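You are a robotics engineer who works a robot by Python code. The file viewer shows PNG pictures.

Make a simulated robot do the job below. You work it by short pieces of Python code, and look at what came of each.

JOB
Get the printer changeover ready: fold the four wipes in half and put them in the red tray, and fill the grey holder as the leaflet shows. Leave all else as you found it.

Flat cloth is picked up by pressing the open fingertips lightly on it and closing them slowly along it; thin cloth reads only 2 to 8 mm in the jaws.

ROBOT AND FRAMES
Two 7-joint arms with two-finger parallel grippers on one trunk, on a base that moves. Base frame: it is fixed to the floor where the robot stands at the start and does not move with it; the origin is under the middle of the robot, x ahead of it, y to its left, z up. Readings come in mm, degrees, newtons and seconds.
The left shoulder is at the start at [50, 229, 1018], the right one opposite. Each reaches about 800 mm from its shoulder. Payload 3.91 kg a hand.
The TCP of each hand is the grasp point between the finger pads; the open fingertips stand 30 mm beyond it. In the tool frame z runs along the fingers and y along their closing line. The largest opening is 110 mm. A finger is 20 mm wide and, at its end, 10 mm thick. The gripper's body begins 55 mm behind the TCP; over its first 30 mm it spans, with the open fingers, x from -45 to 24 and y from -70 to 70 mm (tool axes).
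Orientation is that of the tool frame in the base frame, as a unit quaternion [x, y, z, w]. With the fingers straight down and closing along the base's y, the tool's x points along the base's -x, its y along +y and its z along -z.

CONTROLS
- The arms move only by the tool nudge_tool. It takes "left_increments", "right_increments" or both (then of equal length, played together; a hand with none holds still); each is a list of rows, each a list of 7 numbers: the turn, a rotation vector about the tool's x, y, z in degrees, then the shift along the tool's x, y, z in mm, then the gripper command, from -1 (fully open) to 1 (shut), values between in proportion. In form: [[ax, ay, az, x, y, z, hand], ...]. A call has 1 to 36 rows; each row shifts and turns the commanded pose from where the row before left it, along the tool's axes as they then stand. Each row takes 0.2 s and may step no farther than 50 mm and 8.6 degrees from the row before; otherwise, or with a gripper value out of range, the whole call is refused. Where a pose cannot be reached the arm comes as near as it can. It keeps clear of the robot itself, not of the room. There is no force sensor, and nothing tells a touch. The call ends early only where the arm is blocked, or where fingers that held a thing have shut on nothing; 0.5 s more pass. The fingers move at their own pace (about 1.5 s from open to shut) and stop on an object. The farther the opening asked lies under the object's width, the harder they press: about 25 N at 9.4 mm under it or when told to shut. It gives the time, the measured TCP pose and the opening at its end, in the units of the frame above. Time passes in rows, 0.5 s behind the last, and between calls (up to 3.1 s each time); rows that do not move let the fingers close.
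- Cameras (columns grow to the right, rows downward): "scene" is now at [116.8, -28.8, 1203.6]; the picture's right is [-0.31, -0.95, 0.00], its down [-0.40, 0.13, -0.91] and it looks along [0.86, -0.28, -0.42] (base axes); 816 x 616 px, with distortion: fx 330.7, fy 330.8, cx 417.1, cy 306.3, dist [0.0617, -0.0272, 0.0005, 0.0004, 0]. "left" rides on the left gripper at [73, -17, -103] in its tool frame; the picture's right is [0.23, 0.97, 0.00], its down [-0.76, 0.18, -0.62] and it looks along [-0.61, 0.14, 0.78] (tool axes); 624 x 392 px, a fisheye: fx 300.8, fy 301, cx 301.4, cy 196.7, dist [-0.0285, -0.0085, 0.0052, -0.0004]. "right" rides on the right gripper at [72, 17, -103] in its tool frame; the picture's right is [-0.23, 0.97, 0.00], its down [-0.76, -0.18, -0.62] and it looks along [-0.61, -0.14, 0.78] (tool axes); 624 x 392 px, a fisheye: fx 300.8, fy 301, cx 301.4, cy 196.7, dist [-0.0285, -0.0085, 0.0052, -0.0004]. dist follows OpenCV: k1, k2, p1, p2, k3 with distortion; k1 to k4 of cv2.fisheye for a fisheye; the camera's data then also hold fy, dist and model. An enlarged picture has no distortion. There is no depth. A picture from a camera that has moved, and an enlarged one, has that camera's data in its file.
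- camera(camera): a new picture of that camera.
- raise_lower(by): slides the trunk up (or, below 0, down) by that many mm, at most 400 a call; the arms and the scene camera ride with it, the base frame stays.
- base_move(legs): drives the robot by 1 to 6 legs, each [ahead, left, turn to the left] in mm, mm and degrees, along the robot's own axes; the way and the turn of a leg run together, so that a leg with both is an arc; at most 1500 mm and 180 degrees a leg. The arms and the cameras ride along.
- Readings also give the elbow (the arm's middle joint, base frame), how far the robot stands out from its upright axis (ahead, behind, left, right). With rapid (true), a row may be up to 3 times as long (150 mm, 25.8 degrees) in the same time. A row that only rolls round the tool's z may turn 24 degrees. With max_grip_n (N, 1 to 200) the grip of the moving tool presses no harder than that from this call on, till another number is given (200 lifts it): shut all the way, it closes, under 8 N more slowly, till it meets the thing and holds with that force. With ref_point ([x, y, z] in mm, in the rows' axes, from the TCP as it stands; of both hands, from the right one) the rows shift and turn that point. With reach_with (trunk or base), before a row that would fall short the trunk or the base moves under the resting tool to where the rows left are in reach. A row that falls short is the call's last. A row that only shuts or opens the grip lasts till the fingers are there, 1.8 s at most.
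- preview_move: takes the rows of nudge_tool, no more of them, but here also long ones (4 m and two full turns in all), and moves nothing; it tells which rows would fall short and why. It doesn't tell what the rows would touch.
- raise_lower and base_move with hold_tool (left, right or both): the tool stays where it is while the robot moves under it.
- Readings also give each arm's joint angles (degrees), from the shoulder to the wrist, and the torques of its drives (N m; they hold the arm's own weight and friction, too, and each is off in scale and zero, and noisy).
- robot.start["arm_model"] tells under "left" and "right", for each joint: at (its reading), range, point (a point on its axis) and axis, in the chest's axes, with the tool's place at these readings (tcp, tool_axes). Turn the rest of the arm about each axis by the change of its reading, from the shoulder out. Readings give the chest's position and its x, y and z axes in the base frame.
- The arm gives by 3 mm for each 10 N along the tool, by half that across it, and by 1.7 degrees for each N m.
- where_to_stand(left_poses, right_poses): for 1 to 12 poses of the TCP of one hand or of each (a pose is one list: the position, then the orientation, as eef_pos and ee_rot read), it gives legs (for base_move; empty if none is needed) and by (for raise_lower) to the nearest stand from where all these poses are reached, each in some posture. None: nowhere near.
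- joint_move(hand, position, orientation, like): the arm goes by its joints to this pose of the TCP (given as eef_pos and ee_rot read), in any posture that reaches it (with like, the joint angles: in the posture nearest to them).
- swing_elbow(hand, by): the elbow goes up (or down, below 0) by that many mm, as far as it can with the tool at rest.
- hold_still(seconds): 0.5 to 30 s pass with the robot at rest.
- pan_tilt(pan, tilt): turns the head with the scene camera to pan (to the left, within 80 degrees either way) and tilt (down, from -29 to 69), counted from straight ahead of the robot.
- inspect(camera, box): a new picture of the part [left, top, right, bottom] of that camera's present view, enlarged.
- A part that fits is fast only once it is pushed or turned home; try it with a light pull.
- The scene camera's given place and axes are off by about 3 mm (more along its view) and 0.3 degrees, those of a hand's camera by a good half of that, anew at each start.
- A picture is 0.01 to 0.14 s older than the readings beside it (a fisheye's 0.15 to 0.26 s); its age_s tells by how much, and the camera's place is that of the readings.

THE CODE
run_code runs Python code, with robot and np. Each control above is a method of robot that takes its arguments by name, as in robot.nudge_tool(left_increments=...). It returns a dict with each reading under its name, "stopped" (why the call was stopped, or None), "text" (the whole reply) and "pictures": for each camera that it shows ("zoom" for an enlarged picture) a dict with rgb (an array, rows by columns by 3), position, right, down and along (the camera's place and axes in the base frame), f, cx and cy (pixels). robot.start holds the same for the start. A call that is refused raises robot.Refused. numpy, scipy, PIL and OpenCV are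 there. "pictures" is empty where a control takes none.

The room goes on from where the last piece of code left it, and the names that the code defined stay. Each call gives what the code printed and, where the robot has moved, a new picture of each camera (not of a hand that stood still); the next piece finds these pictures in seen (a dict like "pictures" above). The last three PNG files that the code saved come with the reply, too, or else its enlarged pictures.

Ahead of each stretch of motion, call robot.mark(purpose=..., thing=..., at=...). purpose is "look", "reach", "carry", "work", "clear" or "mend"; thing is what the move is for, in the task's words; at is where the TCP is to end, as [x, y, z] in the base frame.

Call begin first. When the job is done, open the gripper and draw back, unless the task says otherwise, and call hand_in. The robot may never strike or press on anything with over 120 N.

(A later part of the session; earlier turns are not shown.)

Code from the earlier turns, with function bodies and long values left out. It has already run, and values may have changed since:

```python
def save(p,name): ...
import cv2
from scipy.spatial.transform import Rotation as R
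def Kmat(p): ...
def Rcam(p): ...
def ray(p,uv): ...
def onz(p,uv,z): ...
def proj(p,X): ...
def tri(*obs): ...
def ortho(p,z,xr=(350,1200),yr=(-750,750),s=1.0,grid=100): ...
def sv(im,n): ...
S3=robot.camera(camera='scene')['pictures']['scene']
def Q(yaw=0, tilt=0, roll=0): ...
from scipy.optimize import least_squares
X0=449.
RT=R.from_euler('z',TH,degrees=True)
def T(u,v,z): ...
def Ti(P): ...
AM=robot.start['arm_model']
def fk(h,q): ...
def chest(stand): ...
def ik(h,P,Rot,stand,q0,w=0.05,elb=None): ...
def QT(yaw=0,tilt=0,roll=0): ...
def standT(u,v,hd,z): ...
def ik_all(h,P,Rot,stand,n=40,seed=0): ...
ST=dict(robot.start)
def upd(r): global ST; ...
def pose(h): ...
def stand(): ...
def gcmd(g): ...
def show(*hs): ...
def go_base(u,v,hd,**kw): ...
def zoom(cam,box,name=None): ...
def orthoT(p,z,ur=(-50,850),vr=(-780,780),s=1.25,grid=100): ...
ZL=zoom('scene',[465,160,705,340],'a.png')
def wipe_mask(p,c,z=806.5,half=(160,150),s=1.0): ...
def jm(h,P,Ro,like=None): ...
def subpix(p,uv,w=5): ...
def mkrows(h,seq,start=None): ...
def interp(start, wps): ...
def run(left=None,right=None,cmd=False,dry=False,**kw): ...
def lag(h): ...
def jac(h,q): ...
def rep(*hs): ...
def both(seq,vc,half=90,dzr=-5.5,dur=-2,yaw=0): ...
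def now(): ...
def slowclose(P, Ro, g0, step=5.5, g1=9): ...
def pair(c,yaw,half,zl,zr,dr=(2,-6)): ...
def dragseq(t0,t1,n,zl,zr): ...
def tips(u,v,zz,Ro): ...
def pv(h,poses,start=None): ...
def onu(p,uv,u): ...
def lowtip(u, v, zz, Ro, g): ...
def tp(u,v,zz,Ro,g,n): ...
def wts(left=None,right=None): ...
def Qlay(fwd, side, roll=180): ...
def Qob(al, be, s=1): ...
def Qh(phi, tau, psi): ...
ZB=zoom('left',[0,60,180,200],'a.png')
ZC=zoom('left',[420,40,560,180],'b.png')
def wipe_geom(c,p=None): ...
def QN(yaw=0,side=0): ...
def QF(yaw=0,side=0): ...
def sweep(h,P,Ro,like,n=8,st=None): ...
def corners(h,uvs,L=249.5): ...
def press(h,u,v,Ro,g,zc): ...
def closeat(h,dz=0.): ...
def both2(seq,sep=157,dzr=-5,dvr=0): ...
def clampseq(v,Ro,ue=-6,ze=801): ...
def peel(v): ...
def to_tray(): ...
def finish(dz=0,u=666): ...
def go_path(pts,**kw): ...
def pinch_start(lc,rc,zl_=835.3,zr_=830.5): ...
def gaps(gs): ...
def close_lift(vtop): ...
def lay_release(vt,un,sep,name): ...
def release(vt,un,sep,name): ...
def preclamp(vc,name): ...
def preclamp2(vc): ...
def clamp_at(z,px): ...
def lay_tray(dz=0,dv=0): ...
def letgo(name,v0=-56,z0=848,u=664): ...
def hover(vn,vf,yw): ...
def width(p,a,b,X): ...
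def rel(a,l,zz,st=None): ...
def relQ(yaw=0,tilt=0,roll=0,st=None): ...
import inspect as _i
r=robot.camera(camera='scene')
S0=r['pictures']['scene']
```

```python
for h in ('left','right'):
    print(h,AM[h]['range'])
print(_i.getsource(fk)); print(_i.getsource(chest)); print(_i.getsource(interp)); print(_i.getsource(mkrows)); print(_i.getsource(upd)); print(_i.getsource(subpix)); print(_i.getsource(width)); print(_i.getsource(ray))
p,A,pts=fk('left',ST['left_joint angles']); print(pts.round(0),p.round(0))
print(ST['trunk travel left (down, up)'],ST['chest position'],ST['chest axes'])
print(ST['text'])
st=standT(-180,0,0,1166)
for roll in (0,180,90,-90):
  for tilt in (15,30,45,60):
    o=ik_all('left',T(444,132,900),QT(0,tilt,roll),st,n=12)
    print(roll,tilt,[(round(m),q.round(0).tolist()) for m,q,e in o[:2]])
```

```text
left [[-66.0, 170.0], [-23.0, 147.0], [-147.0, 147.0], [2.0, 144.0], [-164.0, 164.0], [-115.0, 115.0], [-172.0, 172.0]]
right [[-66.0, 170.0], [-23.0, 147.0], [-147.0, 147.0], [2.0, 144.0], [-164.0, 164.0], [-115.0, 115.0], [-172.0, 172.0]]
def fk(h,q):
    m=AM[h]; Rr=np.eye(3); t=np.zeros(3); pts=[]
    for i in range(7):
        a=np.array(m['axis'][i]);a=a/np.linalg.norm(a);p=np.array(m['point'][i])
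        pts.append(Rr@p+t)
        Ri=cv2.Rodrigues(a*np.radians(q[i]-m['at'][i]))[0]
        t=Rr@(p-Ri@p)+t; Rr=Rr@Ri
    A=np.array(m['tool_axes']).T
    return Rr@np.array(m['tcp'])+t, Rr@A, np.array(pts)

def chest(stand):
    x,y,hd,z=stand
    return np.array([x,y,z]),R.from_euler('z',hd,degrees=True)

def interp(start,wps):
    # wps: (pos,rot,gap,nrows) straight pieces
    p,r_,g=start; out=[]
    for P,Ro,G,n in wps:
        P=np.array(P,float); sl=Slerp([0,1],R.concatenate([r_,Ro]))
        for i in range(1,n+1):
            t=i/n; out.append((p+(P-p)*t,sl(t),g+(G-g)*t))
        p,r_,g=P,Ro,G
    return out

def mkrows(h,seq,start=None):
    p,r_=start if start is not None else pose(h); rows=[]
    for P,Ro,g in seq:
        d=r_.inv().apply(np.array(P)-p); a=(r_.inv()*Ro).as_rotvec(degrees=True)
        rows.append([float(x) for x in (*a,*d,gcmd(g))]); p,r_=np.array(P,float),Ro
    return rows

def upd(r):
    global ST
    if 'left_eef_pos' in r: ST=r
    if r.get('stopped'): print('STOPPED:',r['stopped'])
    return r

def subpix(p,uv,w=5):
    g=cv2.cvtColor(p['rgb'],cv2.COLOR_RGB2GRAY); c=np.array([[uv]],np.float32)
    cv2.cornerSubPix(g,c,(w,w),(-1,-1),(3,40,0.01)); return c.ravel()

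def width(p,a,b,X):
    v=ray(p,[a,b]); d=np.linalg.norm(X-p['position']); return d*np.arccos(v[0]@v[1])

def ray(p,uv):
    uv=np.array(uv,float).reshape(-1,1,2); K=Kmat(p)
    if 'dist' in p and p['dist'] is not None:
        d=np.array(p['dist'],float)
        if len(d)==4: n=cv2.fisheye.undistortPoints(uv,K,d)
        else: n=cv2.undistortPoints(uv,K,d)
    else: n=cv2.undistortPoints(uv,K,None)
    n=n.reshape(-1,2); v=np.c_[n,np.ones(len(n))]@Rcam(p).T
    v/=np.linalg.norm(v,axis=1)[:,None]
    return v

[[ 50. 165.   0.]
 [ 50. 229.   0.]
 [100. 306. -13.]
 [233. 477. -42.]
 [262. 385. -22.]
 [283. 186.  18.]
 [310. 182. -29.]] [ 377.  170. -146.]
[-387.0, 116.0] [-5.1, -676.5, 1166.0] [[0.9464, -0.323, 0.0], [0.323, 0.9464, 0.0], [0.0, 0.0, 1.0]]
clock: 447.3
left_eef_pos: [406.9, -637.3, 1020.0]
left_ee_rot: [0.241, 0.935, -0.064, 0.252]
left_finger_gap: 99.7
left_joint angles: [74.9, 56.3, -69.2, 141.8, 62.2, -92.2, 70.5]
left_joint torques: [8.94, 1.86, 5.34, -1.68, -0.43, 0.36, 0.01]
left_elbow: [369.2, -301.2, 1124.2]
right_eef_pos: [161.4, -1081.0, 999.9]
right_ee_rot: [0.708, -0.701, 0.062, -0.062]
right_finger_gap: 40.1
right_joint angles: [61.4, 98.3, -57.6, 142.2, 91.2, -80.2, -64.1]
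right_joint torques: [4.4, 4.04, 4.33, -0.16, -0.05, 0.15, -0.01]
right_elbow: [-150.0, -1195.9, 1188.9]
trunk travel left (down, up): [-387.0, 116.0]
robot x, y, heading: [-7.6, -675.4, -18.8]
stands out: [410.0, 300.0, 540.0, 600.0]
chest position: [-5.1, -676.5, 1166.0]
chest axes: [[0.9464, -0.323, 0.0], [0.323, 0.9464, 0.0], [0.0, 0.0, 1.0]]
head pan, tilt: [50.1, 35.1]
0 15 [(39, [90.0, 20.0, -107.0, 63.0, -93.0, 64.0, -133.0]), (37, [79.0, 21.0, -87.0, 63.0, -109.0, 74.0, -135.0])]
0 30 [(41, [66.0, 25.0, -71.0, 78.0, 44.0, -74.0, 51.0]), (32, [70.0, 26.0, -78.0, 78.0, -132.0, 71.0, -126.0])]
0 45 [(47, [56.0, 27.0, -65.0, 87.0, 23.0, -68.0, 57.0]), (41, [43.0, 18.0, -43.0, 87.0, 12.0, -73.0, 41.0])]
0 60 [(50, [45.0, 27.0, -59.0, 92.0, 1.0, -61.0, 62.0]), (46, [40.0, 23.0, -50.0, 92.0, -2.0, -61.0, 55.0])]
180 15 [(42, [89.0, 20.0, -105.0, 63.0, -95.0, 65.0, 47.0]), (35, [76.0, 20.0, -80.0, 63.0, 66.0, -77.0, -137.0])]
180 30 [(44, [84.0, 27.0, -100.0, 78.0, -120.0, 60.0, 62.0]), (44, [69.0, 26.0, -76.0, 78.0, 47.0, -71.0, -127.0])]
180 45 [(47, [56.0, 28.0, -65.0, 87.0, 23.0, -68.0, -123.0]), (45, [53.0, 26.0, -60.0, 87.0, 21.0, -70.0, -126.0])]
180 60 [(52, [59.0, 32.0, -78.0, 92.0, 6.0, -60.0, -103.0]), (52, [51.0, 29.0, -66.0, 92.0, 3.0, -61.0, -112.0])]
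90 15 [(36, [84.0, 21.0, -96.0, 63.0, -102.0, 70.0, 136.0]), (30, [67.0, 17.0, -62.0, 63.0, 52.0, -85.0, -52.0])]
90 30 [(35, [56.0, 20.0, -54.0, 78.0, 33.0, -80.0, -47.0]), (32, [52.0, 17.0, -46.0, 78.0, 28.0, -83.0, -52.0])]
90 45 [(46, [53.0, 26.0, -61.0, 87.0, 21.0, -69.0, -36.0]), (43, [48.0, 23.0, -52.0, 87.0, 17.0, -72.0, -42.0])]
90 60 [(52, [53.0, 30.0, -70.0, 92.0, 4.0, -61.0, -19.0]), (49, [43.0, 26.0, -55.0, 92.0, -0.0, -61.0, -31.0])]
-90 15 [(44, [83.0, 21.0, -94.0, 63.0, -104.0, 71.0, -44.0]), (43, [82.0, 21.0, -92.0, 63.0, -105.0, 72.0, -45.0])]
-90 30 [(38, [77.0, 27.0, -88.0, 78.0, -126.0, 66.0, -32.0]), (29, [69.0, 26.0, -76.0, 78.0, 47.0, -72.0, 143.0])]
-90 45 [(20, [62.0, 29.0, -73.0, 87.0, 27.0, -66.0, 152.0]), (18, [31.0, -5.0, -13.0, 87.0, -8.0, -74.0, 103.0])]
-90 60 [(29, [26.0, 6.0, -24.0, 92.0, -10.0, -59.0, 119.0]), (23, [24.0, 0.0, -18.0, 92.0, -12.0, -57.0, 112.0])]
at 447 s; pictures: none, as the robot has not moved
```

```python
robot.mark(purpose='look',thing='way to the white rolls',at=[float(a) for a in pose('left')[0]])
upd(robot.pan_tilt(pan=0,tilt=40))
sv(S3['rgb'],'a.png')
st=stand()
for h,l,yw in (('left',170,-10),('right',-170,10)):
    o=ik_all(h,rel(400,l,1020),relQ(yw,35,180),st,n=20)
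    print(h,[(round(m),q.round(0).tolist(),Ti(e).round(0).tolist()) for m,q,e in o[:5]])
```

```text
left [(4, [-38.0, 139.0, 36.0, 140.0, -118.0, 48.0, 94.0], [-155.0, -328.0, 1346.0]), (4, [-42.0, 136.0, 40.0, 140.0, -118.0, 52.0, 92.0], [-147.0, -317.0, 1327.0]), (4, [48.0, 46.0, -42.0, 140.0, 48.0, -104.0, -123.0], [-133.0, -318.0, 1027.0]), (4, [-47.0, 132.0, 46.0, 140.0, 62.0, -57.0, -92.0], [-138.0, -306.0, 1303.0]), (4, [76.0, 57.0, -72.0, 140.0, 56.0, -88.0, -110.0], [-115.0, -286.0, 1127.0])]
right [(4, [-42.0, 136.0, 40.0, 140.0, -118.0, 52.0, 92.0], [-515.0, -1110.0, 1327.0]), (4, [-38.0, 139.0, 36.0, 140.0, -118.0, 48.0, 95.0], [-512.0, -1096.0, 1346.0]), (4, [105.0, 58.0, -104.0, 140.0, -120.0, 74.0, 78.0], [-523.0, -1154.0, 1210.0]), (4, [60.0, 53.0, -55.0, 140.0, -127.0, 96.0, 64.0], [-514.0, -1141.0, 1074.0]), (4, [56.0, 51.0, -51.0, 140.0, -129.0, 99.0, 62.0], [-512.0, -1136.0, 1059.0])]
at 449 s; pictures: scene, a.png
```

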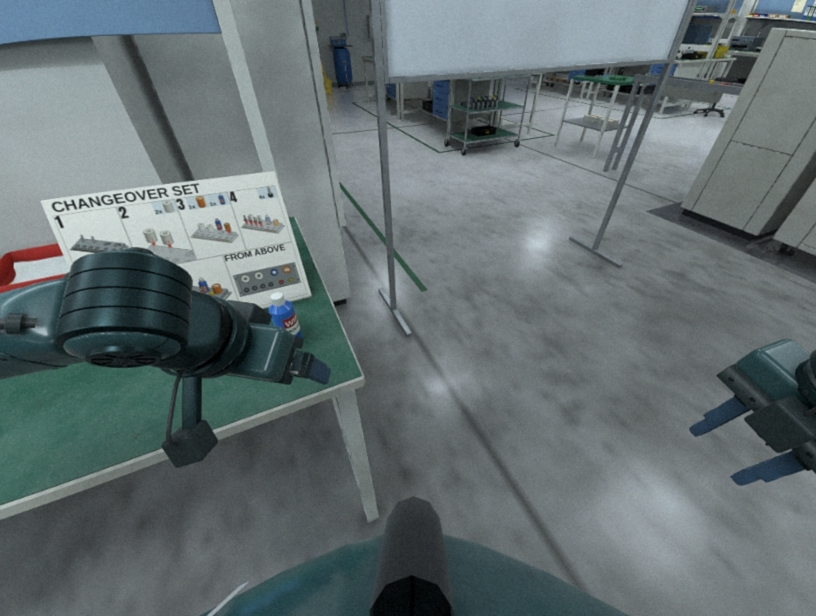

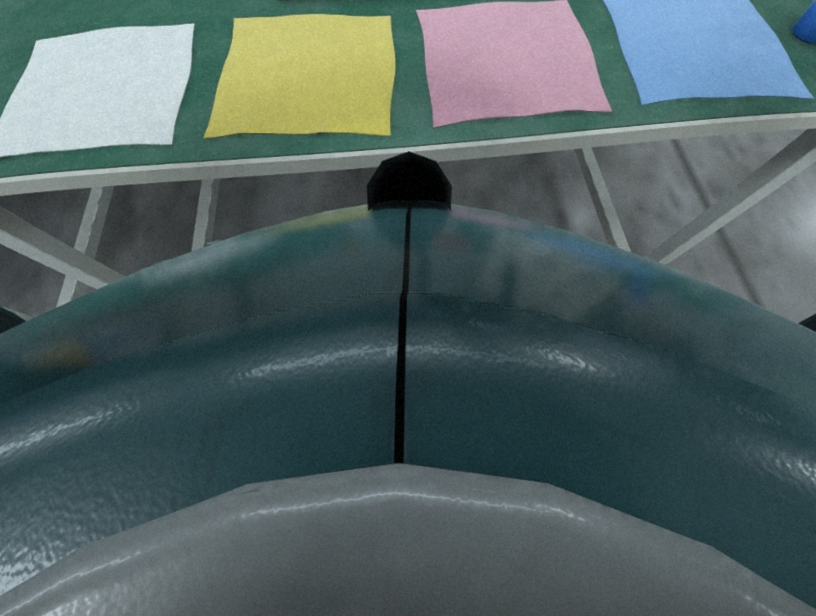

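```python
S=seen['scene']
for px in [(347,302),(410,334),(380,290),(393,310),(570,238),(622,266)]: print(px,Ti(onz(S,px,10)).round(0))
for px in [(388,80),(672,62),(375,5)]: print(px,onu(S,px,1030).round(0))
for px in [(298,218),(363,380)]: print(px,Ti(onz(S,px,805)).round(0))
X,e=tri((S,(41,201)),(S0,(447,194))); print('leaflet TL',Ti(X).round(0),e)
X,e=tri((S,(275,172)),(S0,(624,215))); print('leaflet TR',Ti(X).round(0),e)
print(onu(S,(275,172),433),onu(S0,(624,215),433))
for px in [(236,60),(250,110),(226,20)]: print(px,onu(S,px,820).round(0))
z=zoom('scene',(180,0,460,400),'a.png')
```

```text
(347, 302) [1230. -957.   10.]
(410, 334) [  802. -1199.    10.]
(380, 290) [ 1261. -1188.    10.]
(393, 310) [ 1036. -1190.    10.]
(570, 238) [ 1262. -2824.    10.]
(622, 266) [  794. -2845.    10.]
(388, 80) [[ 1030. -1227.  1162.]]
(672, 62) [[ 1030. -2849.  1156.]]
(375, 5) [[ 1030. -1193.  1369.]]
(298, 218) [ 770. -760.  805.]
(363, 380) [ -11. -748.  805.]
leaflet TL [ 532. -254. 1040.] [0.8, 0.8]
leaflet TR [ 519. -715. 1044.] [1.2, 1.2]
[[ 433.   -711.14 1069.24]] [[ 433.   -704.49 1072.34]]
(236, 60) [[ 820. -709. 1247.]]
(250, 110) [[ 820. -708. 1130.]]
(226, 20) [[ 820. -712. 1329.]]
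at 449 s; pictures: a.png
```

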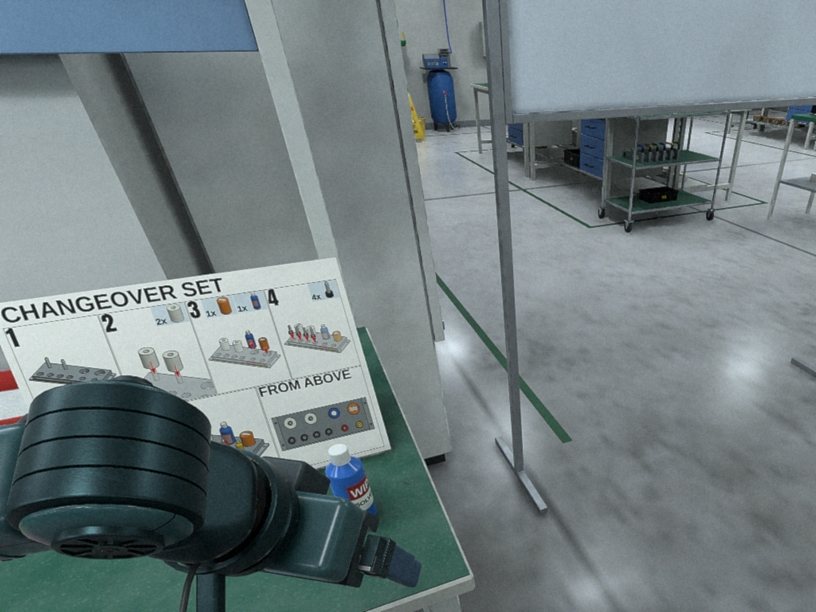

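```python
print(robot.start.get('stands out'))
def boxd(P,lo,hi):
    d=np.maximum(np.maximum(np.array(lo)-P,P-np.array(hi)),0); return np.linalg.norm(d,axis=1)
LF=np.array([[300+133*t,v,805+265*t] for t in np.linspace(0,1,16) for v in np.linspace(-715,-283,24)])
def obst(P):
    o={}
    o['leaf']=np.min(np.linalg.norm(P[:,None]-LF[None],axis=2),axis=1)
    o['upr']=boxd(P,(785,-745,805),(845,-685,2100))
    o['sign']=boxd(P,(785,-745,1240),(845,745,2100))
    o['wb']=np.minimum(boxd(P,(1015,-2860,1140),(1055,-1175,2100)),boxd(P,(1015,-1210,0),(1055,-1175,2100)))
    o['cab']=boxd(P,(1220,-960,0),(2200,600,2100))
    o['tab']=boxd(P,(0,-748,760),(795,745,805))
    return o
def armpts(h,q,st):
    c,Rc=chest(st); p,A,pts=fk(h,q); W=Rc.apply(pts)+c; tcp=Rc.apply(p)+c; Aw=Rc.as_matrix()@A
    wr=tcp-190*Aw[:,2]
    P=[];r=[]
    for a,b,rr in ((W[1],W[3],60),(W[3],wr,52),(wr,tcp-75*Aw[:,2],50)):
        for t in np.linspace(0,1,8): P.append(a+(b-a)*t); r.append(rr)
    for s in (-45,45): P.append(tcp-75*Aw[:,2]+s*Aw[:,1]); r.append(35)
    P.append(tcp+Aw@np.array([80,0,-110])); r.append(40)
    return np.array([Ti(x) for x in P]),np.array(r)
def clear(h,q,st):
    P,r=armpts(h,q,st); o=obst(P); return {k:int(np.min(v-r)) for k,v in o.items()}
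def margin(h,q):
    rg=np.array(AM[h]['range']); return int(np.min(np.minimum(q-rg[:,0],rg[:,1]-q)))
QL=[70,35,-70,100,45,-75,-120]
res=[]
for u in (380,440):
  for v in (-1110,-1170):
    for hd in (65,80,90):
      for zc in (1166,1240):
        st=standT(u,v,hd,zc)
        for yl in (60,80):
            q,e,pts=ik('left',T(657,-678,850),QT(yl,35,180),st,QL); cl=clear('left',q,st)
            q2,e2,pts2=ik('right',T(655,-544,850),QT(88,35,180),st,QL); cr=clear('right',q2,st)
            if e<1 and e2<1: print(u,v,hd,zc,yl,'L',q.round(0),cl['leaf'],'R',q2.round(0),cr['upr'],cr['wb'],cr['leaf'])
```

```text
[450.0, 300.0, 300.0, 550.0]
380 -1110 65 1166 60 L [  61.    4.  -84.   84.   27.  -80. -104.] -26 R [  65.   12.  -78.   65.   46.  -55. -144.] 35 283 175
380 -1110 65 1166 80 L [ 61.  -3. -84.  76.  25. -91. -88.] -14 R [  65.   12.  -78.   65.   46.  -55. -144.] 35 283 175
380 -1110 65 1240 60 L [  54.    2.  -87.   74.   21.  -71. -103.] -7 R [  60.    8.  -81.   54.   43.  -45. -146.] 45 298 175
380 -1110 65 1240 80 L [ 54.  -5. -87.  66.  19. -82. -87.] 2 R [  60.    8.  -81.   54.   43.  -45. -146.] 45 298 175
380 -1110 80 1166 60 L [  62.  -14.  -88.   67.   29.  -72. -113.] 14 R [  61.   36.  -76.   85.   42.  -58. -132.] 10 274 175
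380 -1110 80 1240 60 L [  54.  -17.  -91.   56.   23.  -63. -113.] 26 R [  56.   32.  -79.   76.   37.  -49. -131.] 18 285 175
380 -1170 65 1166 60 L [  63.    5.  -82.   75.   30.  -73. -111.] 8 R [  68.   -3.  -73.   36.   52.  -49. -160.] 66 311 175
380 -1170 65 1166 80 L [ 63.  -2. -82.  67.  27. -84. -95.] 22 R [  68.   -3.  -73.   36.   52.  -49. -160.] 66 311 175
380 -1170 80 1166 60 L [  64.  -16.  -85.   55.   33.  -65. -122.] 46 R [  64.   26.  -75.   66.   47.  -54. -142.] 31 279 175
380 -1170 80 1240 60 L [  58.  -20.  -89.   41.   30.  -53. -122.] 60 R [  59.   21.  -77.   55.   45.  -44. -143.] 42 295 175
440 -1110 65 1166 60 L [  58.   15.  -84.   98.   25.  -83. -102.] -38 R [  65.    6.  -80.   66.   41.  -58. -137.] 20 252 175
440 -1110 65 1166 80 L [ 58.   8. -83.  91.  23. -95. -87.] -33 R [  65.    6.  -80.   66.   41.  -58. -137.] 20 252 175
440 -1110 65 1240 60 L [  52.   13.  -87.   89.   18.  -74. -102.] -17 R [  59.    2.  -83.   55.   38.  -48. -138.] 31 263 175
440 -1110 65 1240 80 L [ 51.   6. -86.  82.  17. -86. -86.] -11 R [  59.    2.  -83.   55.   38.  -48. -138.] 31 263 175
440 -1110 80 1166 60 L [  60.   -2.  -87.   84.   28.  -76. -111.] 0 R [  62.   29.  -78.   85.   38.  -63. -126.] -9 254 175
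440 -1110 80 1166 80 L [ 60.  -9. -87.  77.  24. -88. -94.] 13 R [  62.   29.  -78.   85.   38.  -63. -126.] -9 254 175
440 -1110 80 1240 60 L [  53.   -4.  -90.   74.   21.  -67. -111.] 15 R [  56.   25.  -80.   76.   32.  -54. -124.] 0 261 175
440 -1110 80 1240 80 L [ 53. -11. -90.  67.  18. -78. -94.] 29 R [  56.   25.  -80.   76.   32.  -54. -124.] 0 261 175
440 -1110 90 1166 60 L [  60.  -14.  -89.   74.   30.  -71. -117.] 26 R [  58.   44.  -76.   96.   36.  -64. -119.] -26 267 175
440 -1110 90 1240 60 L [  53.  -15.  -93.   64.   23.  -62. -117.] 38 R [  52.   40.  -78.   87.   30.  -56. -117.] -19 272 175
440 -1170 65 1166 60 L [  61.   17.  -82.   90.   29.  -76. -110.] -1 R [  68.   -8.  -76.   37.   47.  -50. -152.] 51 267 175
440 -1170 65 1166 80 L [ 61.  10. -81.  83.  26. -88. -93.] 8 R [  68.   -8.  -76.   37.   47.  -50. -152.] 51 267 175
440 -1170 80 1166 60 L [  63.   -3.  -85.   73.   32.  -69. -119.] 34 R [  65.   20.  -77.   66.   43.  -57. -135.] 17 249 175
440 -1170 80 1166 80 L [  63.  -10.  -85.   66.   27.  -79. -101.] 50 R [  65.   20.  -77.   66.   43.  -57. -135.] 17 249 175
440 -1170 80 1240 60 L [  56.   -6.  -88.   62.   26.  -60. -119.] 44 R [  60.   15.  -79.   55.   40.  -48. -135.] 28 258 175
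440 -1170 80 1240 80 L [  56.  -13.  -88.   54.   22.  -70. -100.] 67 R [  60.   15.  -79.   55.   40.  -48. -135.] 28 258 175
440 -1170 90 1166 60 L [  63.  -16.  -86.   60.   34.  -64. -126.] 58 R [  62.   36.  -75.   80.   41.  -60. -127.] -1 253 175
440 -1170 90 1240 60 L [  56.  -19.  -89.   48.   30.  -53. -127.] 70 R [  56.   32.  -77.   70.   36.  -51. -126.] 7 261 175
at 449 s; pictures: none, as the robot has not moved
```

```python
def swiv(h,P,Ro,st):
    out=[]
    for q3 in (-10,-25,-40,-55,-70,-85,-100,-115):
        q0=np.array([20-0.6*q3,20,q3,90,-0.4*q3,-70,-110.])
        c,Rc=chest(st); Pl=Rc.inv().apply(np.array(P)-c); Rl=(Rc.inv()*Ro).as_matrix()
        rg=np.array(AM[h]['range']); lo=rg[:,0]+3;hi=rg[:,1]-3
        def f(q):
            p,A,pts=fk(h,q); return np.r_[p-Pl,cv2.Rodrigues(A@Rl.T)[0].ravel()*200,3*(q[2]-q3)]
        s=least_squares(f,np.clip(q0,lo+1,hi-1),bounds=(lo,hi),max_nfev=30)
        if np.linalg.norm(s.fun)<1.5: out.append(s.x)
    return out
for st_ in [(400,-1140,60,1166),(440,-1170,70,1200),(400,-1120,50,1200),(430,-1170,75,1240)]:
    st=standT(*st_); print(st_)
    for tilt in (35,50):
        for h,P,yw in (('left',T(657,-678,850),65),('right',T(655,-544,850),90)):
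            print(' ',tilt,h,[(int(q[2]),int(q[1]),int(q[5]),min(clear(h,q,st)[k] for k in ('leaf','upr','sign','wb'))) for q in swiv(h,P,QT(yw,tilt,180),st)])
```

```text
(400, -1140, 60, 1166)
  35 left [(-25, -17, -84, 70), (-40, -4, -88, 70), (-55, 5, -89, 28), (-70, 11, -86, -7), (-85, 13, -82, -30), (-100, 13, -75, -34), (-115, 9, -66, -21)]
  35 right [(-55, -8, -56, 63), (-70, -5, -52, 55), (-85, -4, -47, 50), (-100, -4, -41, 48), (-115, -6, -35, 49)]
  50 left [(-25, -19, -66, 76), (-40, -5, -75, 76), (-55, 5, -81, 58), (-70, 11, -83, 17), (-85, 13, -82, -10), (-100, 13, -80, -25), (-115, 9, -75, -28)]
  50 right [(-40, -8, -46, 73), (-55, -2, -43, 63), (-70, 0, -40, 55), (-85, 2, -36, 50), (-100, 2, -31, 48), (-115, 0, -26, 47)]
(440, -1170, 70, 1200)
  35 left [(-25, -19, -74, 70), (-40, -8, -78, 70), (-55, 0, -78, 70), (-70, 5, -76, 40), (-85, 7, -72, 18), (-100, 7, -66, 6), (-114, 3, -59, 6)]
  35 right [(-40, -7, -55, 60), (-55, -3, -53, 51), (-70, 0, -49, 43), (-85, 0, -45, 38), (-100, 0, -40, 37), (-115, -1, -34, 38)]
  50 left [(-25, -19, -56, 77), (-40, -8, -63, 76), (-55, 1, -68, 76), (-70, 6, -70, 66), (-85, 9, -70, 39), (-100, 8, -69, 22), (-114, 5, -65, 12)]
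  50 right [(-40, -3, -43, 63), (-55, 1, -41, 54), (-70, 5, -39, 47), (-85, 6, -36, 41), (-100, 6, -32, 37), (-115, 4, -28, 36)]
(400, -1120, 50, 1200)
  35 left [(-25, -7, -85, 70), (-40, 6, -89, 43), (-55, 16, -90, -5), (-70, 21, -88, -38), (-85, 24, -84, -41), (-100, 23, -79, -41), (-115, 20, -72, -15)]
  35 right []
  50 left [(-25, -9, -68, 76), (-40, 5, -77, 76), (-55, 14, -83, 24), (-70, 20, -86, -11), (-85, 23, -87, -38), (-100, 22, -85, -47), (-115, 19, -82, -43)]
  50 right [(-55, -16, -34, 74), (-70, -13, -31, 69), (-85, -12, -28, 65), (-100, -12, -24, 63), (-115, -14, -19, 62)]
(430, -1170, 75, 1240)
  35 left [(-40, -16, -67, 70), (-55, -9, -68, 70), (-69, -4, -67, 61), (-85, -2, -64, 41), (-100, -3, -60, 27), (-114, -5, -53, 25)]
  35 right [(-40, 0, -52, 58), (-55, 3, -49, 49), (-70, 6, -46, 41), (-85, 7, -42, 36), (-100, 7, -37, 35), (-115, 5, -31, 35)]
  50 left [(-40, -15, -53, 76), (-55, -7, -58, 76), (-70, -2, -61, 76), (-85, 0, -62, 64), (-100, 0, -61, 47), (-115, -4, -58, 38)]
  50 right [(-25, -3, -39, 71), (-40, 3, -38, 62), (-55, 8, -37, 54), (-70, 11, -35, 47), (-85, 12, -32, 40), (-100, 12, -30, 36), (-115, 10, -27, 35)]
at 449 s; pictures: none, as the robot has not moved
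```

```python
st=standT(410,-1170,73,1230)
def torel(P,st):
    return R.from_euler('z',-st[2],degrees=True).apply(np.array(P)-np.array([st[0],st[1],0]))
for h,a,l,zz,yw in (('left',360,110,1000,-10),('left',380,60,1000,-10),('right',400,-190,1000,5),('right',430,-170,1000,5)):
    P=rel(a,l,zz,st); print(h,a,l,zz,Ti(P).round(0))
    for q in swiv(h,P,relQ(yw,40,180,st),st):
        c,Rc=chest(st); el=fk(h,q)[2][3]
        print('   ',q.round(0),'elb',el.round(0),clear(h,q,st))
```

```text
left 360 110 1000 [ 410. -794. 1000.]
left 380 60 1000 [ 464. -789. 1000.]
    [  12.    5.  -40.  135.   -9. -106. -153.] elb [ 128.  243. -300.] {'leaf': 64, 'upr': 286, 'sign': 305, 'wb': 588, 'cab': 703, 'tab': 200}
    [  30.   21.  -55.  135.    7. -106. -128.] elb [ 205.  325. -251.] {'leaf': 64, 'upr': 286, 'sign': 305, 'wb': 588, 'cab': 703, 'tab': 157}
    [  46.   29.  -70.  135.   18. -103. -110.] elb [ 257.  363. -189.] {'leaf': 64, 'upr': 286, 'sign': 305, 'wb': 588, 'cab': 703, 'tab': 186}
    [ 63.  32. -85. 135.  26. -97. -96.] elb [ 293.  377. -124.] {'leaf': 64, 'upr': 286, 'sign': 305, 'wb': 588, 'cab': 703, 'tab': 216}
    [  79.   32. -100.  135.   32.  -90.  -83.] elb [319. 375. -56.] {'leaf': 64, 'upr': 286, 'sign': 305, 'wb': 588, 'cab': 703, 'tab': 216}
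    [  95.   27. -115.  135.   37.  -81.  -71.] elb [334. 354.  19.] {'leaf': 64, 'upr': 286, 'sign': 305, 'wb': 588, 'cab': 703, 'tab': 216}
right 400 -190 1000 [ 709. -843. 1000.]
    [  12.   34.  -25.  140.   17.  -97. -142.] elb [ 122. -395. -253.] {'leaf': 242, 'upr': 92, 'sign': 128, 'wb': 131, 'cab': 388, 'tab': 239}
    [  24.   48.  -40.  140.   24.  -91. -126.] elb [ 152. -452. -191.] {'leaf': 242, 'upr': 92, 'sign': 128, 'wb': 69, 'cab': 327, 'tab': 239}
    [  37.   56.  -55.  140.   27.  -86. -115.] elb [ 173. -476. -142.] {'leaf': 242, 'upr': 92, 'sign': 128, 'wb': 43, 'cab': 295, 'tab': 239}
    [  51.   60.  -70.  140.   29.  -82. -108.] elb [ 189. -487. -103.] {'leaf': 242, 'upr': 92, 'sign': 128, 'wb': 34, 'cab': 276, 'tab': 239}
    [  65.   61.  -85.  140.   30.  -78. -101.] elb [ 202. -491.  -69.] {'leaf': 242, 'upr': 92, 'sign': 128, 'wb': 33, 'cab': 263, 'tab': 239}
    [  79.   61. -100.  140.   31.  -75.  -95.] elb [ 214. -490.  -35.] {'leaf': 242, 'upr': 92, 'sign': 128, 'wb': 39, 'cab': 255, 'tab': 239}
    [  93.   59. -115.  140.   31.  -71.  -89.] elb [ 227. -484.    1.] {'leaf': 242, 'upr': 92, 'sign': 128, 'wb': 50, 'cab': 251, 'tab': 239}
right 430 -170 1000 [ 698. -808. 1000.]
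    [  15.   24.  -25.  134.   12.  -99. -148.] elb [ 143. -349. -271.] {'leaf': 214, 'upr': 74, 'sign': 115, 'wb': 173, 'cab': 408, 'tab': 224}
    [  27.   40.  -40.  134.   22.  -93. -130.] elb [ 175. -418. -212.] {'leaf': 214, 'upr': 74, 'sign': 115, 'wb': 101, 'cab': 334, 'tab': 224}
    [  40.   49.  -55.  134.   27.  -88. -118.] elb [ 199. -450. -159.] {'leaf': 214, 'upr': 74, 'sign': 115, 'wb': 72, 'cab': 295, 'tab': 224}
    [  54.   53.  -70.  134.   30.  -83. -110.] elb [ 216. -465. -114.] {'leaf': 214, 'upr': 74, 'sign': 115, 'wb': 62, 'cab': 272, 'tab': 224}
    [  67.   55.  -85.  134.   32.  -79. -102.] elb [ 230. -471.  -74.] {'leaf': 214, 'upr': 74, 'sign': 115, 'wb': 63, 'cab': 258, 'tab': 224}
    [  81.   54. -100.  134.   34.  -74.  -95.] elb [ 243. -470.  -34.] {'leaf': 214, 'upr': 74, 'sign': 115, 'wb': 71, 'cab': 251, 'tab': 224}
    [  95.   52. -115.  134.   35.  -69.  -87.] elb [ 256. -462.    9.] {'leaf': 214, 'upr': 74, 'sign': 115, 'wb': 84, 'cab': 250, 'tab': 224}
at 449 s; pictures: none, as the robot has not moved
```

```python
robot.mark(purpose='reach',thing='white rolls',at=[float(a) for a in T(657,-678,850)])
upd(robot.raise_lower(by=60))
LL=[33,22,-56,131,9,-104,-126]; LR=[24,36,-36,134,20,-95,-134]
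ql=sweep('left',rel(400,70,1010),relQ(-10,40,180),LL)
qr=sweep('right',rel(430,-165,1010),relQ(5,40,180),LR)
show()
```

```text
q [  34.   23.  -53.  134.   13. -106. -127.] err 0.0
  tcp [-113. -627. 1080.] z [ 0.41 -0.29 -0.86] elb [-114. -288. 1184.]
  tcp [-111. -645. 1071.] z [ 0.43 -0.31 -0.85] elb [-109. -306. 1162.]
  tcp [-112. -662. 1062.] z [ 0.45 -0.33 -0.83] elb [-108. -324. 1139.]
  tcp [-114. -678. 1054.] z [ 0.47 -0.35 -0.81] elb [-111. -341. 1114.]
  tcp [-117. -692. 1046.] z [ 0.48 -0.37 -0.79] elb [-117. -357. 1088.]
  tcp [-121. -705. 1037.] z [ 0.5  -0.38 -0.78] elb [-128. -372. 1062.]
  tcp [-125. -715. 1029.] z [ 0.51 -0.39 -0.77] elb [-142. -386. 1037.]
  tcp [-129. -723. 1020.] z [ 0.52 -0.38 -0.76] elb [-161. -400. 1013.]
  tcp [-134. -728. 1010.] z [ 0.53 -0.37 -0.77] elb [-182. -412.  990.]
q [  26.   35.  -36.  135.   21.  -98. -134.] err 0.0
  tcp [ -404. -1042.  1059.] z [ 0.17 -0.02 -0.98] elb [ -726. -1123.  1250.]
  tcp [ -375. -1042.  1048.] z [ 0.2  -0.08 -0.98] elb [ -693. -1140.  1228.]
  tcp [ -344. -1036.  1038.] z [ 0.26 -0.12 -0.96] elb [ -660. -1150.  1201.]
  tcp [ -314. -1025.  1029.] z [ 0.32 -0.15 -0.93] elb [ -630. -1152.  1170.]
  tcp [ -285. -1011.  1023.] z [ 0.4  -0.17 -0.9 ] elb [ -602. -1148.  1136.]
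  tcp [-259. -996. 1018.] z [ 0.47 -0.18 -0.87] elb [ -578. -1136.  1101.]
  tcp [-236. -980. 1015.] z [ 0.53 -0.19 -0.83] elb [ -558. -1117.  1065.]
  tcp [-219. -965. 1013.] z [ 0.57 -0.2  -0.79] elb [ -543. -1091.  1031.]
  tcp [-206. -954. 1010.] z [ 0.6  -0.22 -0.77] elb [ -531. -1059.   999.]
left uvz [-109.7 -629.  1079.5] zaxis [ 0.41 -0.29 -0.86] gap 99.7 q [75.0, 56.4, -69.2, 141.8, 62.4, -92.2, 70.5] tq [9.63, 1.94, 5.3, -1.51, -0.43, 0.29, -0.04] elb [-112. -290. 1183.]
right uvz [ -402.1 -1043.9  1059.2] zaxis [ 0.17 -0.02 -0.98] gap 40.1 q [59.9, 98.5, -56.3, 142.2, 91.4, -80.0, -64.2] tq [4.69, 4.51, 4.7, -0.13, 0.06, 0.04, -0.04] elb [ -724. -1125.  1249.]
stand uv [-526. -623.] hd -25.0 chest z 1225.2 t 450.2
at 450 s; pictures: scene, right, left
```

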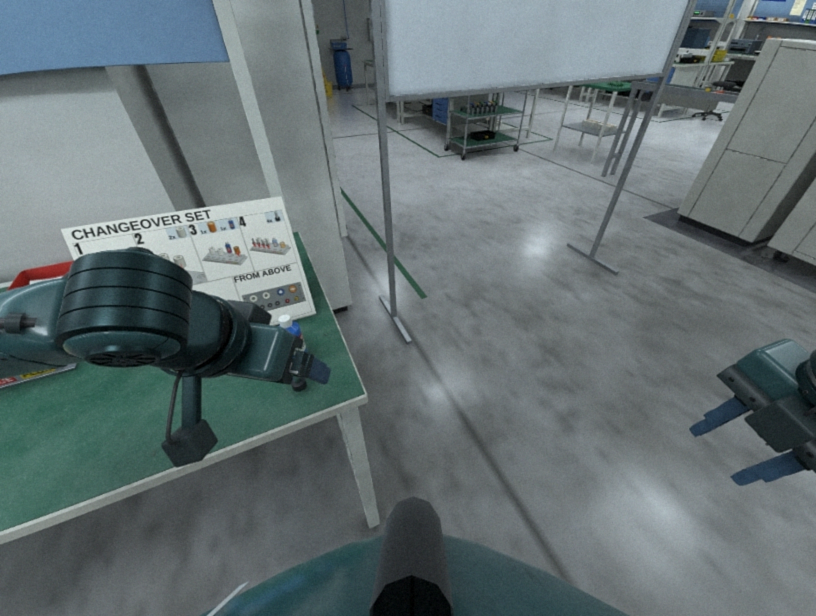

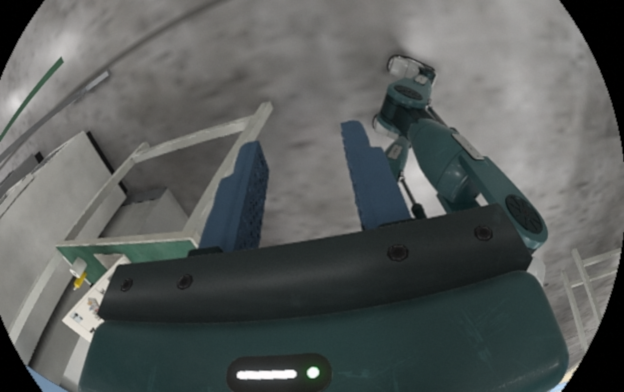

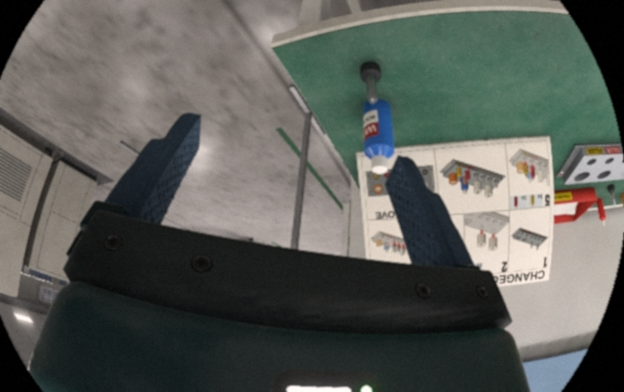

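```python
jm('right',rel(430,-165,1010),relQ(5,40,180),LR)
jm('left',rel(400,70,1010),relQ(-10,40,180),LL)
show()
r=go_path([(-280,-1230,20),(350,-1310,73)])
show(); print(ST['stands out'])
```

```text
left uvz [-133.7 -728.1 1009.7] zaxis [ 0.53 -0.37 -0.76] gap 99.7 q [36.0, 25.2, -55.5, 134.2, 14.6, -104.7, -124.0] tq [9.34, 0.96, 3.84, 1.96, -0.52, 0.59, 0.02] elb [-171. -407. 1001.]
right uvz [-205.5 -954.7 1009.9] zaxis [ 0.61 -0.22 -0.76] gap 40.1 q [34.0, 42.9, -45.8, 134.8, 25.2, -94.0, -124.4] tq [8.87, 2.72, 4.1, 3.36, -0.5, 0.38, 0.0] elb [ -529. -1096.  1038.]
stand uv [-526. -623.] hd -25.0 chest z 1227.3 t 456.7
left uvz [ 395.9 -911.5 1009.7] zaxis [ 0.29  0.57 -0.77] gap 99.7 q [36.3, 25.0, -55.8, 134.0, 14.6, -105.2, -124.0] tq [9.2, 0.16, 3.87, 1.62, -0.61, 0.59, 0.02] elb [  84. -992. 1002.]
right uvz [ 629.5 -951.3 1009.9] zaxis [ 0.13  0.63 -0.77] gap 40.1 q [34.0, 42.8, -45.8, 134.9, 25.2, -94.1, -124.4] tq [9.21, 2.42, 4.11, 3.54, -0.53, 0.31, 0.0] elb [  814. -1252.  1038.]
stand uv [  349. -1310.] hd 72.8 chest z 1227.0 t 467.4
[460.0, 300.0, 410.0, 500.0]
at 467 s; pictures: scene, right, left
```

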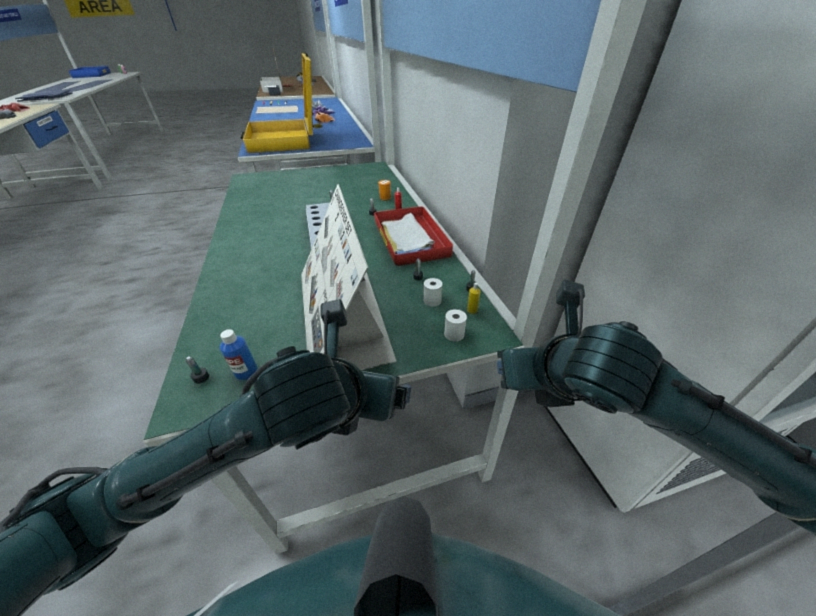

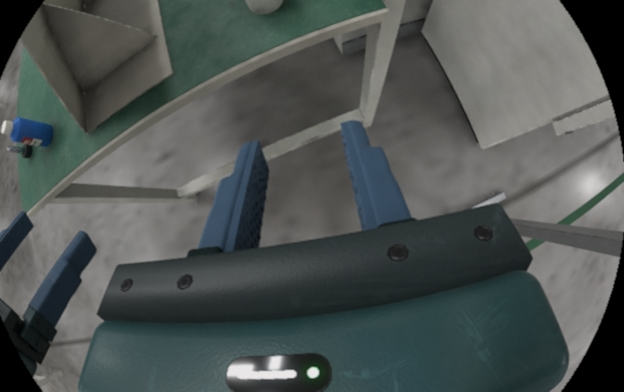

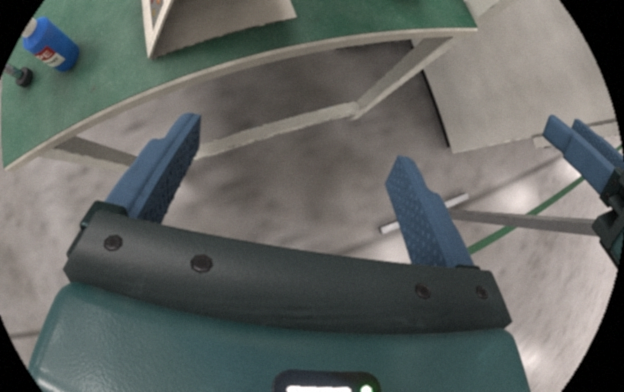

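```python
SE=seen['scene']
ZE=zoom('scene',(385,245,525,351),'a.png')
ZE2=zoom('scene',(290,170,560,374),'b.png')
ZE3=zoom('scene',(160,310,280,400),'c.png')
print(Ti(ZE['position']))
```

```text
[  379.94 -1202.73  1389.7 ]
at 467 s; pictures: a.png, b.png, c.png
```

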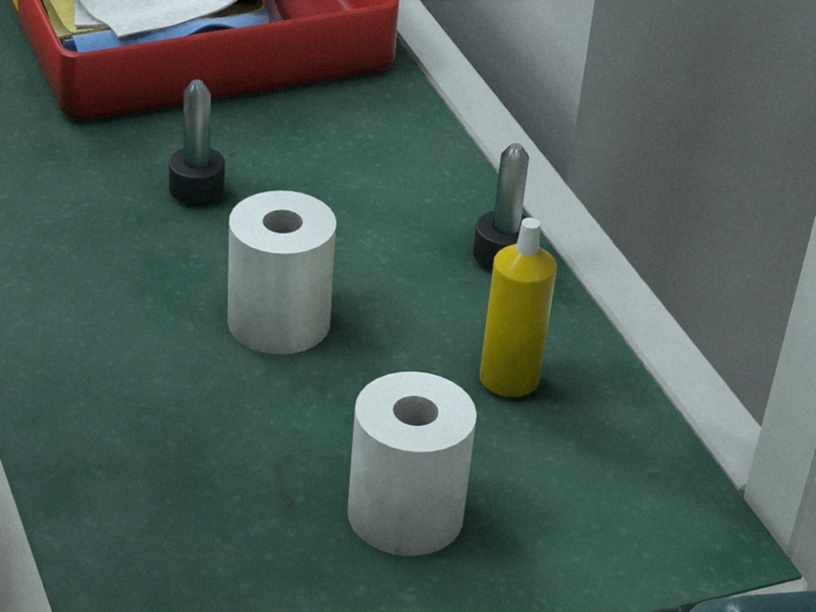

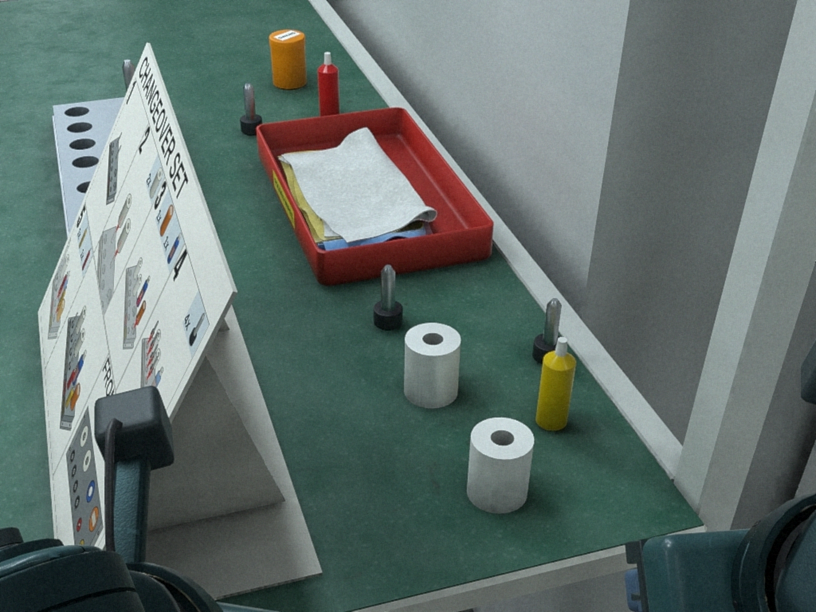

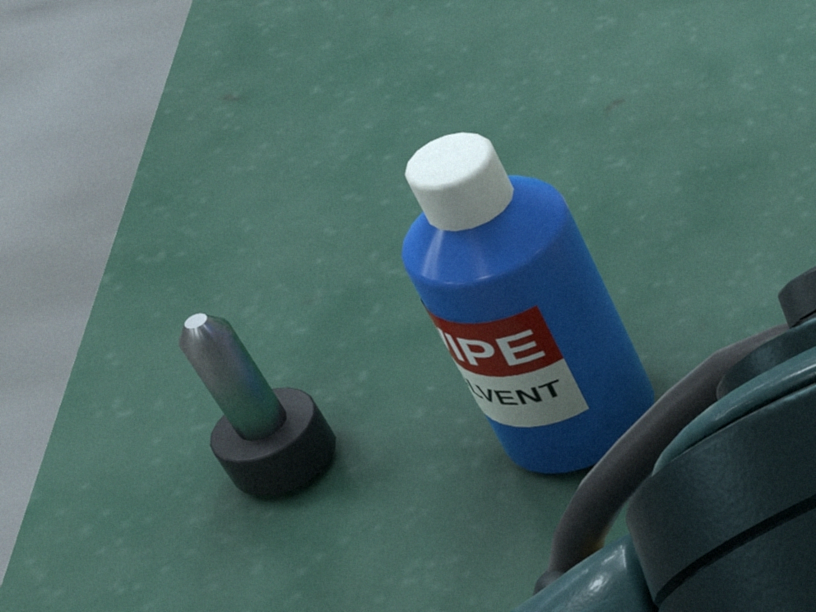

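```python
from scipy.ndimage import map_coordinates, gaussian_filter
def TT(U):
    U=np.array(U,float).reshape(-1,3); return RT.apply(np.c_[U[:,:2],np.zeros(len(U))])+np.c_[np.full(len(U),X0),np.zeros(len(U)),U[:,2]]
def cpts(c,r,z,a): return TT(np.c_[c[0]+r*np.cos(a),c[1]+r*np.sin(a),np.full(len(a),z)])
def fitc(p,c,r,z,arc=(0,360),span=3.0,fixr=False,it=3,sign=0,n=72,sig=1.0):
    # circle in the level plane z; arc in table-frame degrees; sign +1: brighter outside
    im=gaussian_filter(p['rgb'].astype(float),(sig,sig,0)); c=np.array(c[:2],float)
    arcs=arc if isinstance(arc[0],(tuple,list)) else [arc]
    a=np.concatenate([np.radians(np.linspace(a0,a1,max(4,int(n*(a1-a0)/360)))) for a0,a1 in arcs])
    for k in range(it):
        ds=np.linspace(-span,span,61); prof=[]
        for d in ds:
            uv=proj(p,cpts(c,r+d,z,a)); prof.append(np.stack([map_coordinates(im[...,j],[uv[:,1],uv[:,0]],order=1,mode='nearest') for j in range(3)],-1))
        prof=np.array(prof); g=np.gradient(prof,axis=0)
        gm=np.linalg.norm(g,axis=2) if sign==0 else np.maximum(sign*g.sum(2),0)
        gm=gaussian_filter(gm,(1.5,0)); i=gm.argmax(0); w=gm.max(0); w=np.clip(w/np.median(w),0,1); w[(i==0)|(i==60)]=0
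        E=c+((r+ds[i])[:,None])*np.c_[np.cos(a),np.sin(a)]
        f=lambda x:w*(np.linalg.norm(E-x[:2],axis=1)-(r if fixr else x[2]))
        s=least_squares(f,[*c,r],loss='cauchy',f_scale=0.25); c=s.x[:2]
        if not fixr: r=s.x[2]
        span=max(1.2,span*0.6)
    return np.round(c,2),round(float(r),2),round(float(np.median(np.abs(s.fun))),2)
def draw(p,cs,name=None,im=None):
    im=np.ascontiguousarray(p['rgb'].copy()) if im is None else im
    for k,(c,r,z) in enumerate(cs):
        uv=proj(p,cpts(c,r,z,np.linspace(0,2*np.pi,60)))
        for q in uv: cv2.circle(im,(int(round(q[0])),int(round(q[1]))),1,[(255,0,0),(0,255,0),(0,128,255),(255,0,255)][k%4],-1)
    if name: sv(im,name)
    return im
def U(p,px,z): return Ti(onz(p,px,z))
def cyl(p,front,top,r):
    # front: pixel of the nearest bottom rim point; top: pixel of the top centre
    f=U(p,front,805); o=Ti(p['position']); d=(f-o)[:2]; d/=np.linalg.norm(d); c=f[:2]+r*d
    v=RT.inv().apply(ray(p,top)[0]); t=((c-o[:2])@v[:2])/(v[:2]@v[:2]); X=o+t*v
    return c.round(1),X.round(1)
print('rollB',cyl(ZE,(404,555),(415,411),26)); print('rollA',cyl(ZE,(278,353),(283,222),26))
print('yellow',cyl(ZE,(508,397),(531,223),14)); print('C',cyl(ZE,(196,206),(197,82),15)); print('D',cyl(ZE,(497,272),(515,146),15))
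print('B',cyl(ZE3,(285,498),(196,321),15)); print('bottle',cyl(ZE3,(590,470),(450,158),22))
for nm,px in (('B',(415,411)),('A',(283,222))):
    for z in (865,):
        c=U(ZE,px,z); print(nm,fitc(ZE,c,26,z),fitc(ZE,c,9.5,z,span=2))
for px in [(235,291),(149,43),(322,573),(697,524)]: print(onu(ZE2,px,433).round(0),U(ZE2,px,805).round(0))
X,e=tri((ZE2,(235,291)),(S,(275,172))); print('leaflet TR',Ti(X).round(0),e)
```

```text
rollB (array([ 644.2, -665.3]), array([ 642.8, -664.7,  863.4]))
rollA (array([ 634.6, -522.8]), array([ 634.6, -522.8,  863.1]))
yellow (array([ 723.8, -596.4]), array([ 723.2, -596. ,  894.4]))
C (array([ 628.2, -406.7]), array([ 628.6, -406.8,  871.5]))
D (array([ 758.4, -506.5]), array([ 759. , -506.8,  870.8]))
B (array([  67.7, -632.4]), array([  72.9, -629.6,  871.5]))
bottle (array([ 157.5, -641.6]), array([ 161.9, -639.9,  923.8]))
B (array([ 642.27, -665.96]), 24.92, 0.07) (array([ 642.29, -665.95]), 9.26, 0.05)
A (array([ 633.5 , -524.42]), 24.92, 0.05) (array([ 633.5 , -524.45]), 9.23, 0.07)
[[ 433. -772. 1109.]] [ 491. -304.  805.]
[[ 433. -416. 1112.]] [492. 454. 805.]
[[ 433. -946. 1086.]] [ 482. -708.  805.]
[[  433. -1143.  1312.]] [ 782. -747.  805.]
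leaflet TR [ 440. -711. 1068.] [1.2, 1.2]
at 467 s; pictures: none, as the robot has not moved
```

```python
def simpath(h,wps,st,q0,start=None,show_=True):
    c,Rc=chest(st); q=np.array(q0,float)
    if start is None:
        p,A,_=fk(h,q); start=(Rc.apply(p)+c,Rc*R.from_matrix(A))
    mn={};me=0;mg=99
    for P,Ro,g in interp((*start,0),wps):
        q,e,_=ik(h,P,Ro,st,q,w=0.1); me=max(me,e); mg=min(mg,margin(h,q))
        for k,v in clear(h,q,st).items(): mn[k]=min(mn.get(k,999),v)
    if show_: print(h,'q',q.round(0),'err',round(me,1),'marg',mg,mn)
    return q
RB=np.array([642.5,-665.5]); RA=np.array([634,-523.5])
for s_ in [(445,-1192,82,1170),(430,-1190,82,1170),(445,-1195,85,1180)]:
    st=standT(*s_); print(s_)
    print(' wait',clear('left',ST['left_joint angles'],st),clear('right',ST['right_joint angles'],st))
    oa=QT(68,40,180); ob=QT(62,40,180)
    q=simpath('right',[(T(*RA,915),oa,0,8),(T(*RA,846),oa,0,2)],st,ST['right_joint angles'])
    q=simpath('right',[(T(*RA,930),oa,0,2),(rel(385,-250,970,st),relQ(5,40,180,st),0,10)],st,q)
    q=simpath('left',[(T(560,-775,945),QT(66,40,180),0,3),(T(*RB,915),ob,0,4),(T(*RB,846),ob,0,2)],st,ST['left_joint angles'])
```

```text
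(445, -1192, 82, 1170)
 wait {'leaf': 45, 'upr': 307, 'sign': 351, 'wb': 609, 'cab': 726, 'tab': 158} {'leaf': 196, 'upr': 87, 'sign': 159, 'wb': 105, 'cab': 277, 'tab': 174}
right q [  57.    2.  -54.   48.   11.  -64. -123.] err 0.1 marg 16 {'leaf': 103, 'upr': 58, 'sign': 159, 'wb': 132, 'cab': 288, 'tab': 48}
right q [  24.   67.  -32.  141.   42.  -80. -126.] err 16.4 marg 3 {'leaf': 103, 'upr': 20, 'sign': 121, 'wb': -3, 'cab': 253, 'tab': 90}
left q [  48.   -6.  -64.   69.   12.  -68. -134.] err 0.1 marg 10 {'leaf': 48, 'upr': 90, 'sign': 199, 'wb': 514, 'cab': 525, 'tab': 48}
(430, -1190, 82, 1170)
 wait {'leaf': 45, 'upr': 321, 'sign': 364, 'wb': 623, 'cab': 741, 'tab': 157} {'leaf': 183, 'upr': 95, 'sign': 168, 'wb': 117, 'cab': 291, 'tab': 174}
right q [  56.    4.  -53.   50.   12.  -65. -124.] err 0.1 marg 16 {'leaf': 103, 'upr': 68, 'sign': 167, 'wb': 142, 'cab': 302, 'tab': 48}
right q [  24.   67.  -32.  141.   42.  -80. -126.] err 16.4 marg 3 {'leaf': 103, 'upr': 28, 'sign': 126, 'wb': 11, 'cab': 264, 'tab': 90}
left q [  48.   -9.  -65.   66.   12.  -67. -134.] err 0.1 marg 10 {'leaf': 43, 'upr': 90, 'sign': 199, 'wb': 514, 'cab': 525, 'tab': 48}
(445, -1195, 85, 1180)
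 wait {'leaf': 55, 'upr': 325, 'sign': 367, 'wb': 624, 'cab': 744, 'tab': 180} {'leaf': 175, 'upr': 92, 'sign': 163, 'wb': 125, 'cab': 279, 'tab': 180}
right q [  55.    6.  -53.   51.   10.  -65. -122.] err 0.1 marg 16 {'leaf': 103, 'upr': 64, 'sign': 163, 'wb': 148, 'cab': 291, 'tab': 48}
right q [  23.   68.  -34.  141.   40.  -77. -125.] err 14.3 marg 3 {'leaf': 103, 'upr': 25, 'sign': 125, 'wb': 11, 'cab': 243, 'tab': 90}
left q [  48.  -10.  -66.   63.   12.  -64. -136.] err 0.1 marg 11 {'leaf': 47, 'upr': 90, 'sign': 199, 'wb': 514, 'cab': 525, 'tab': 48}
at 467 s; pictures: none, as the robot has not moved
```

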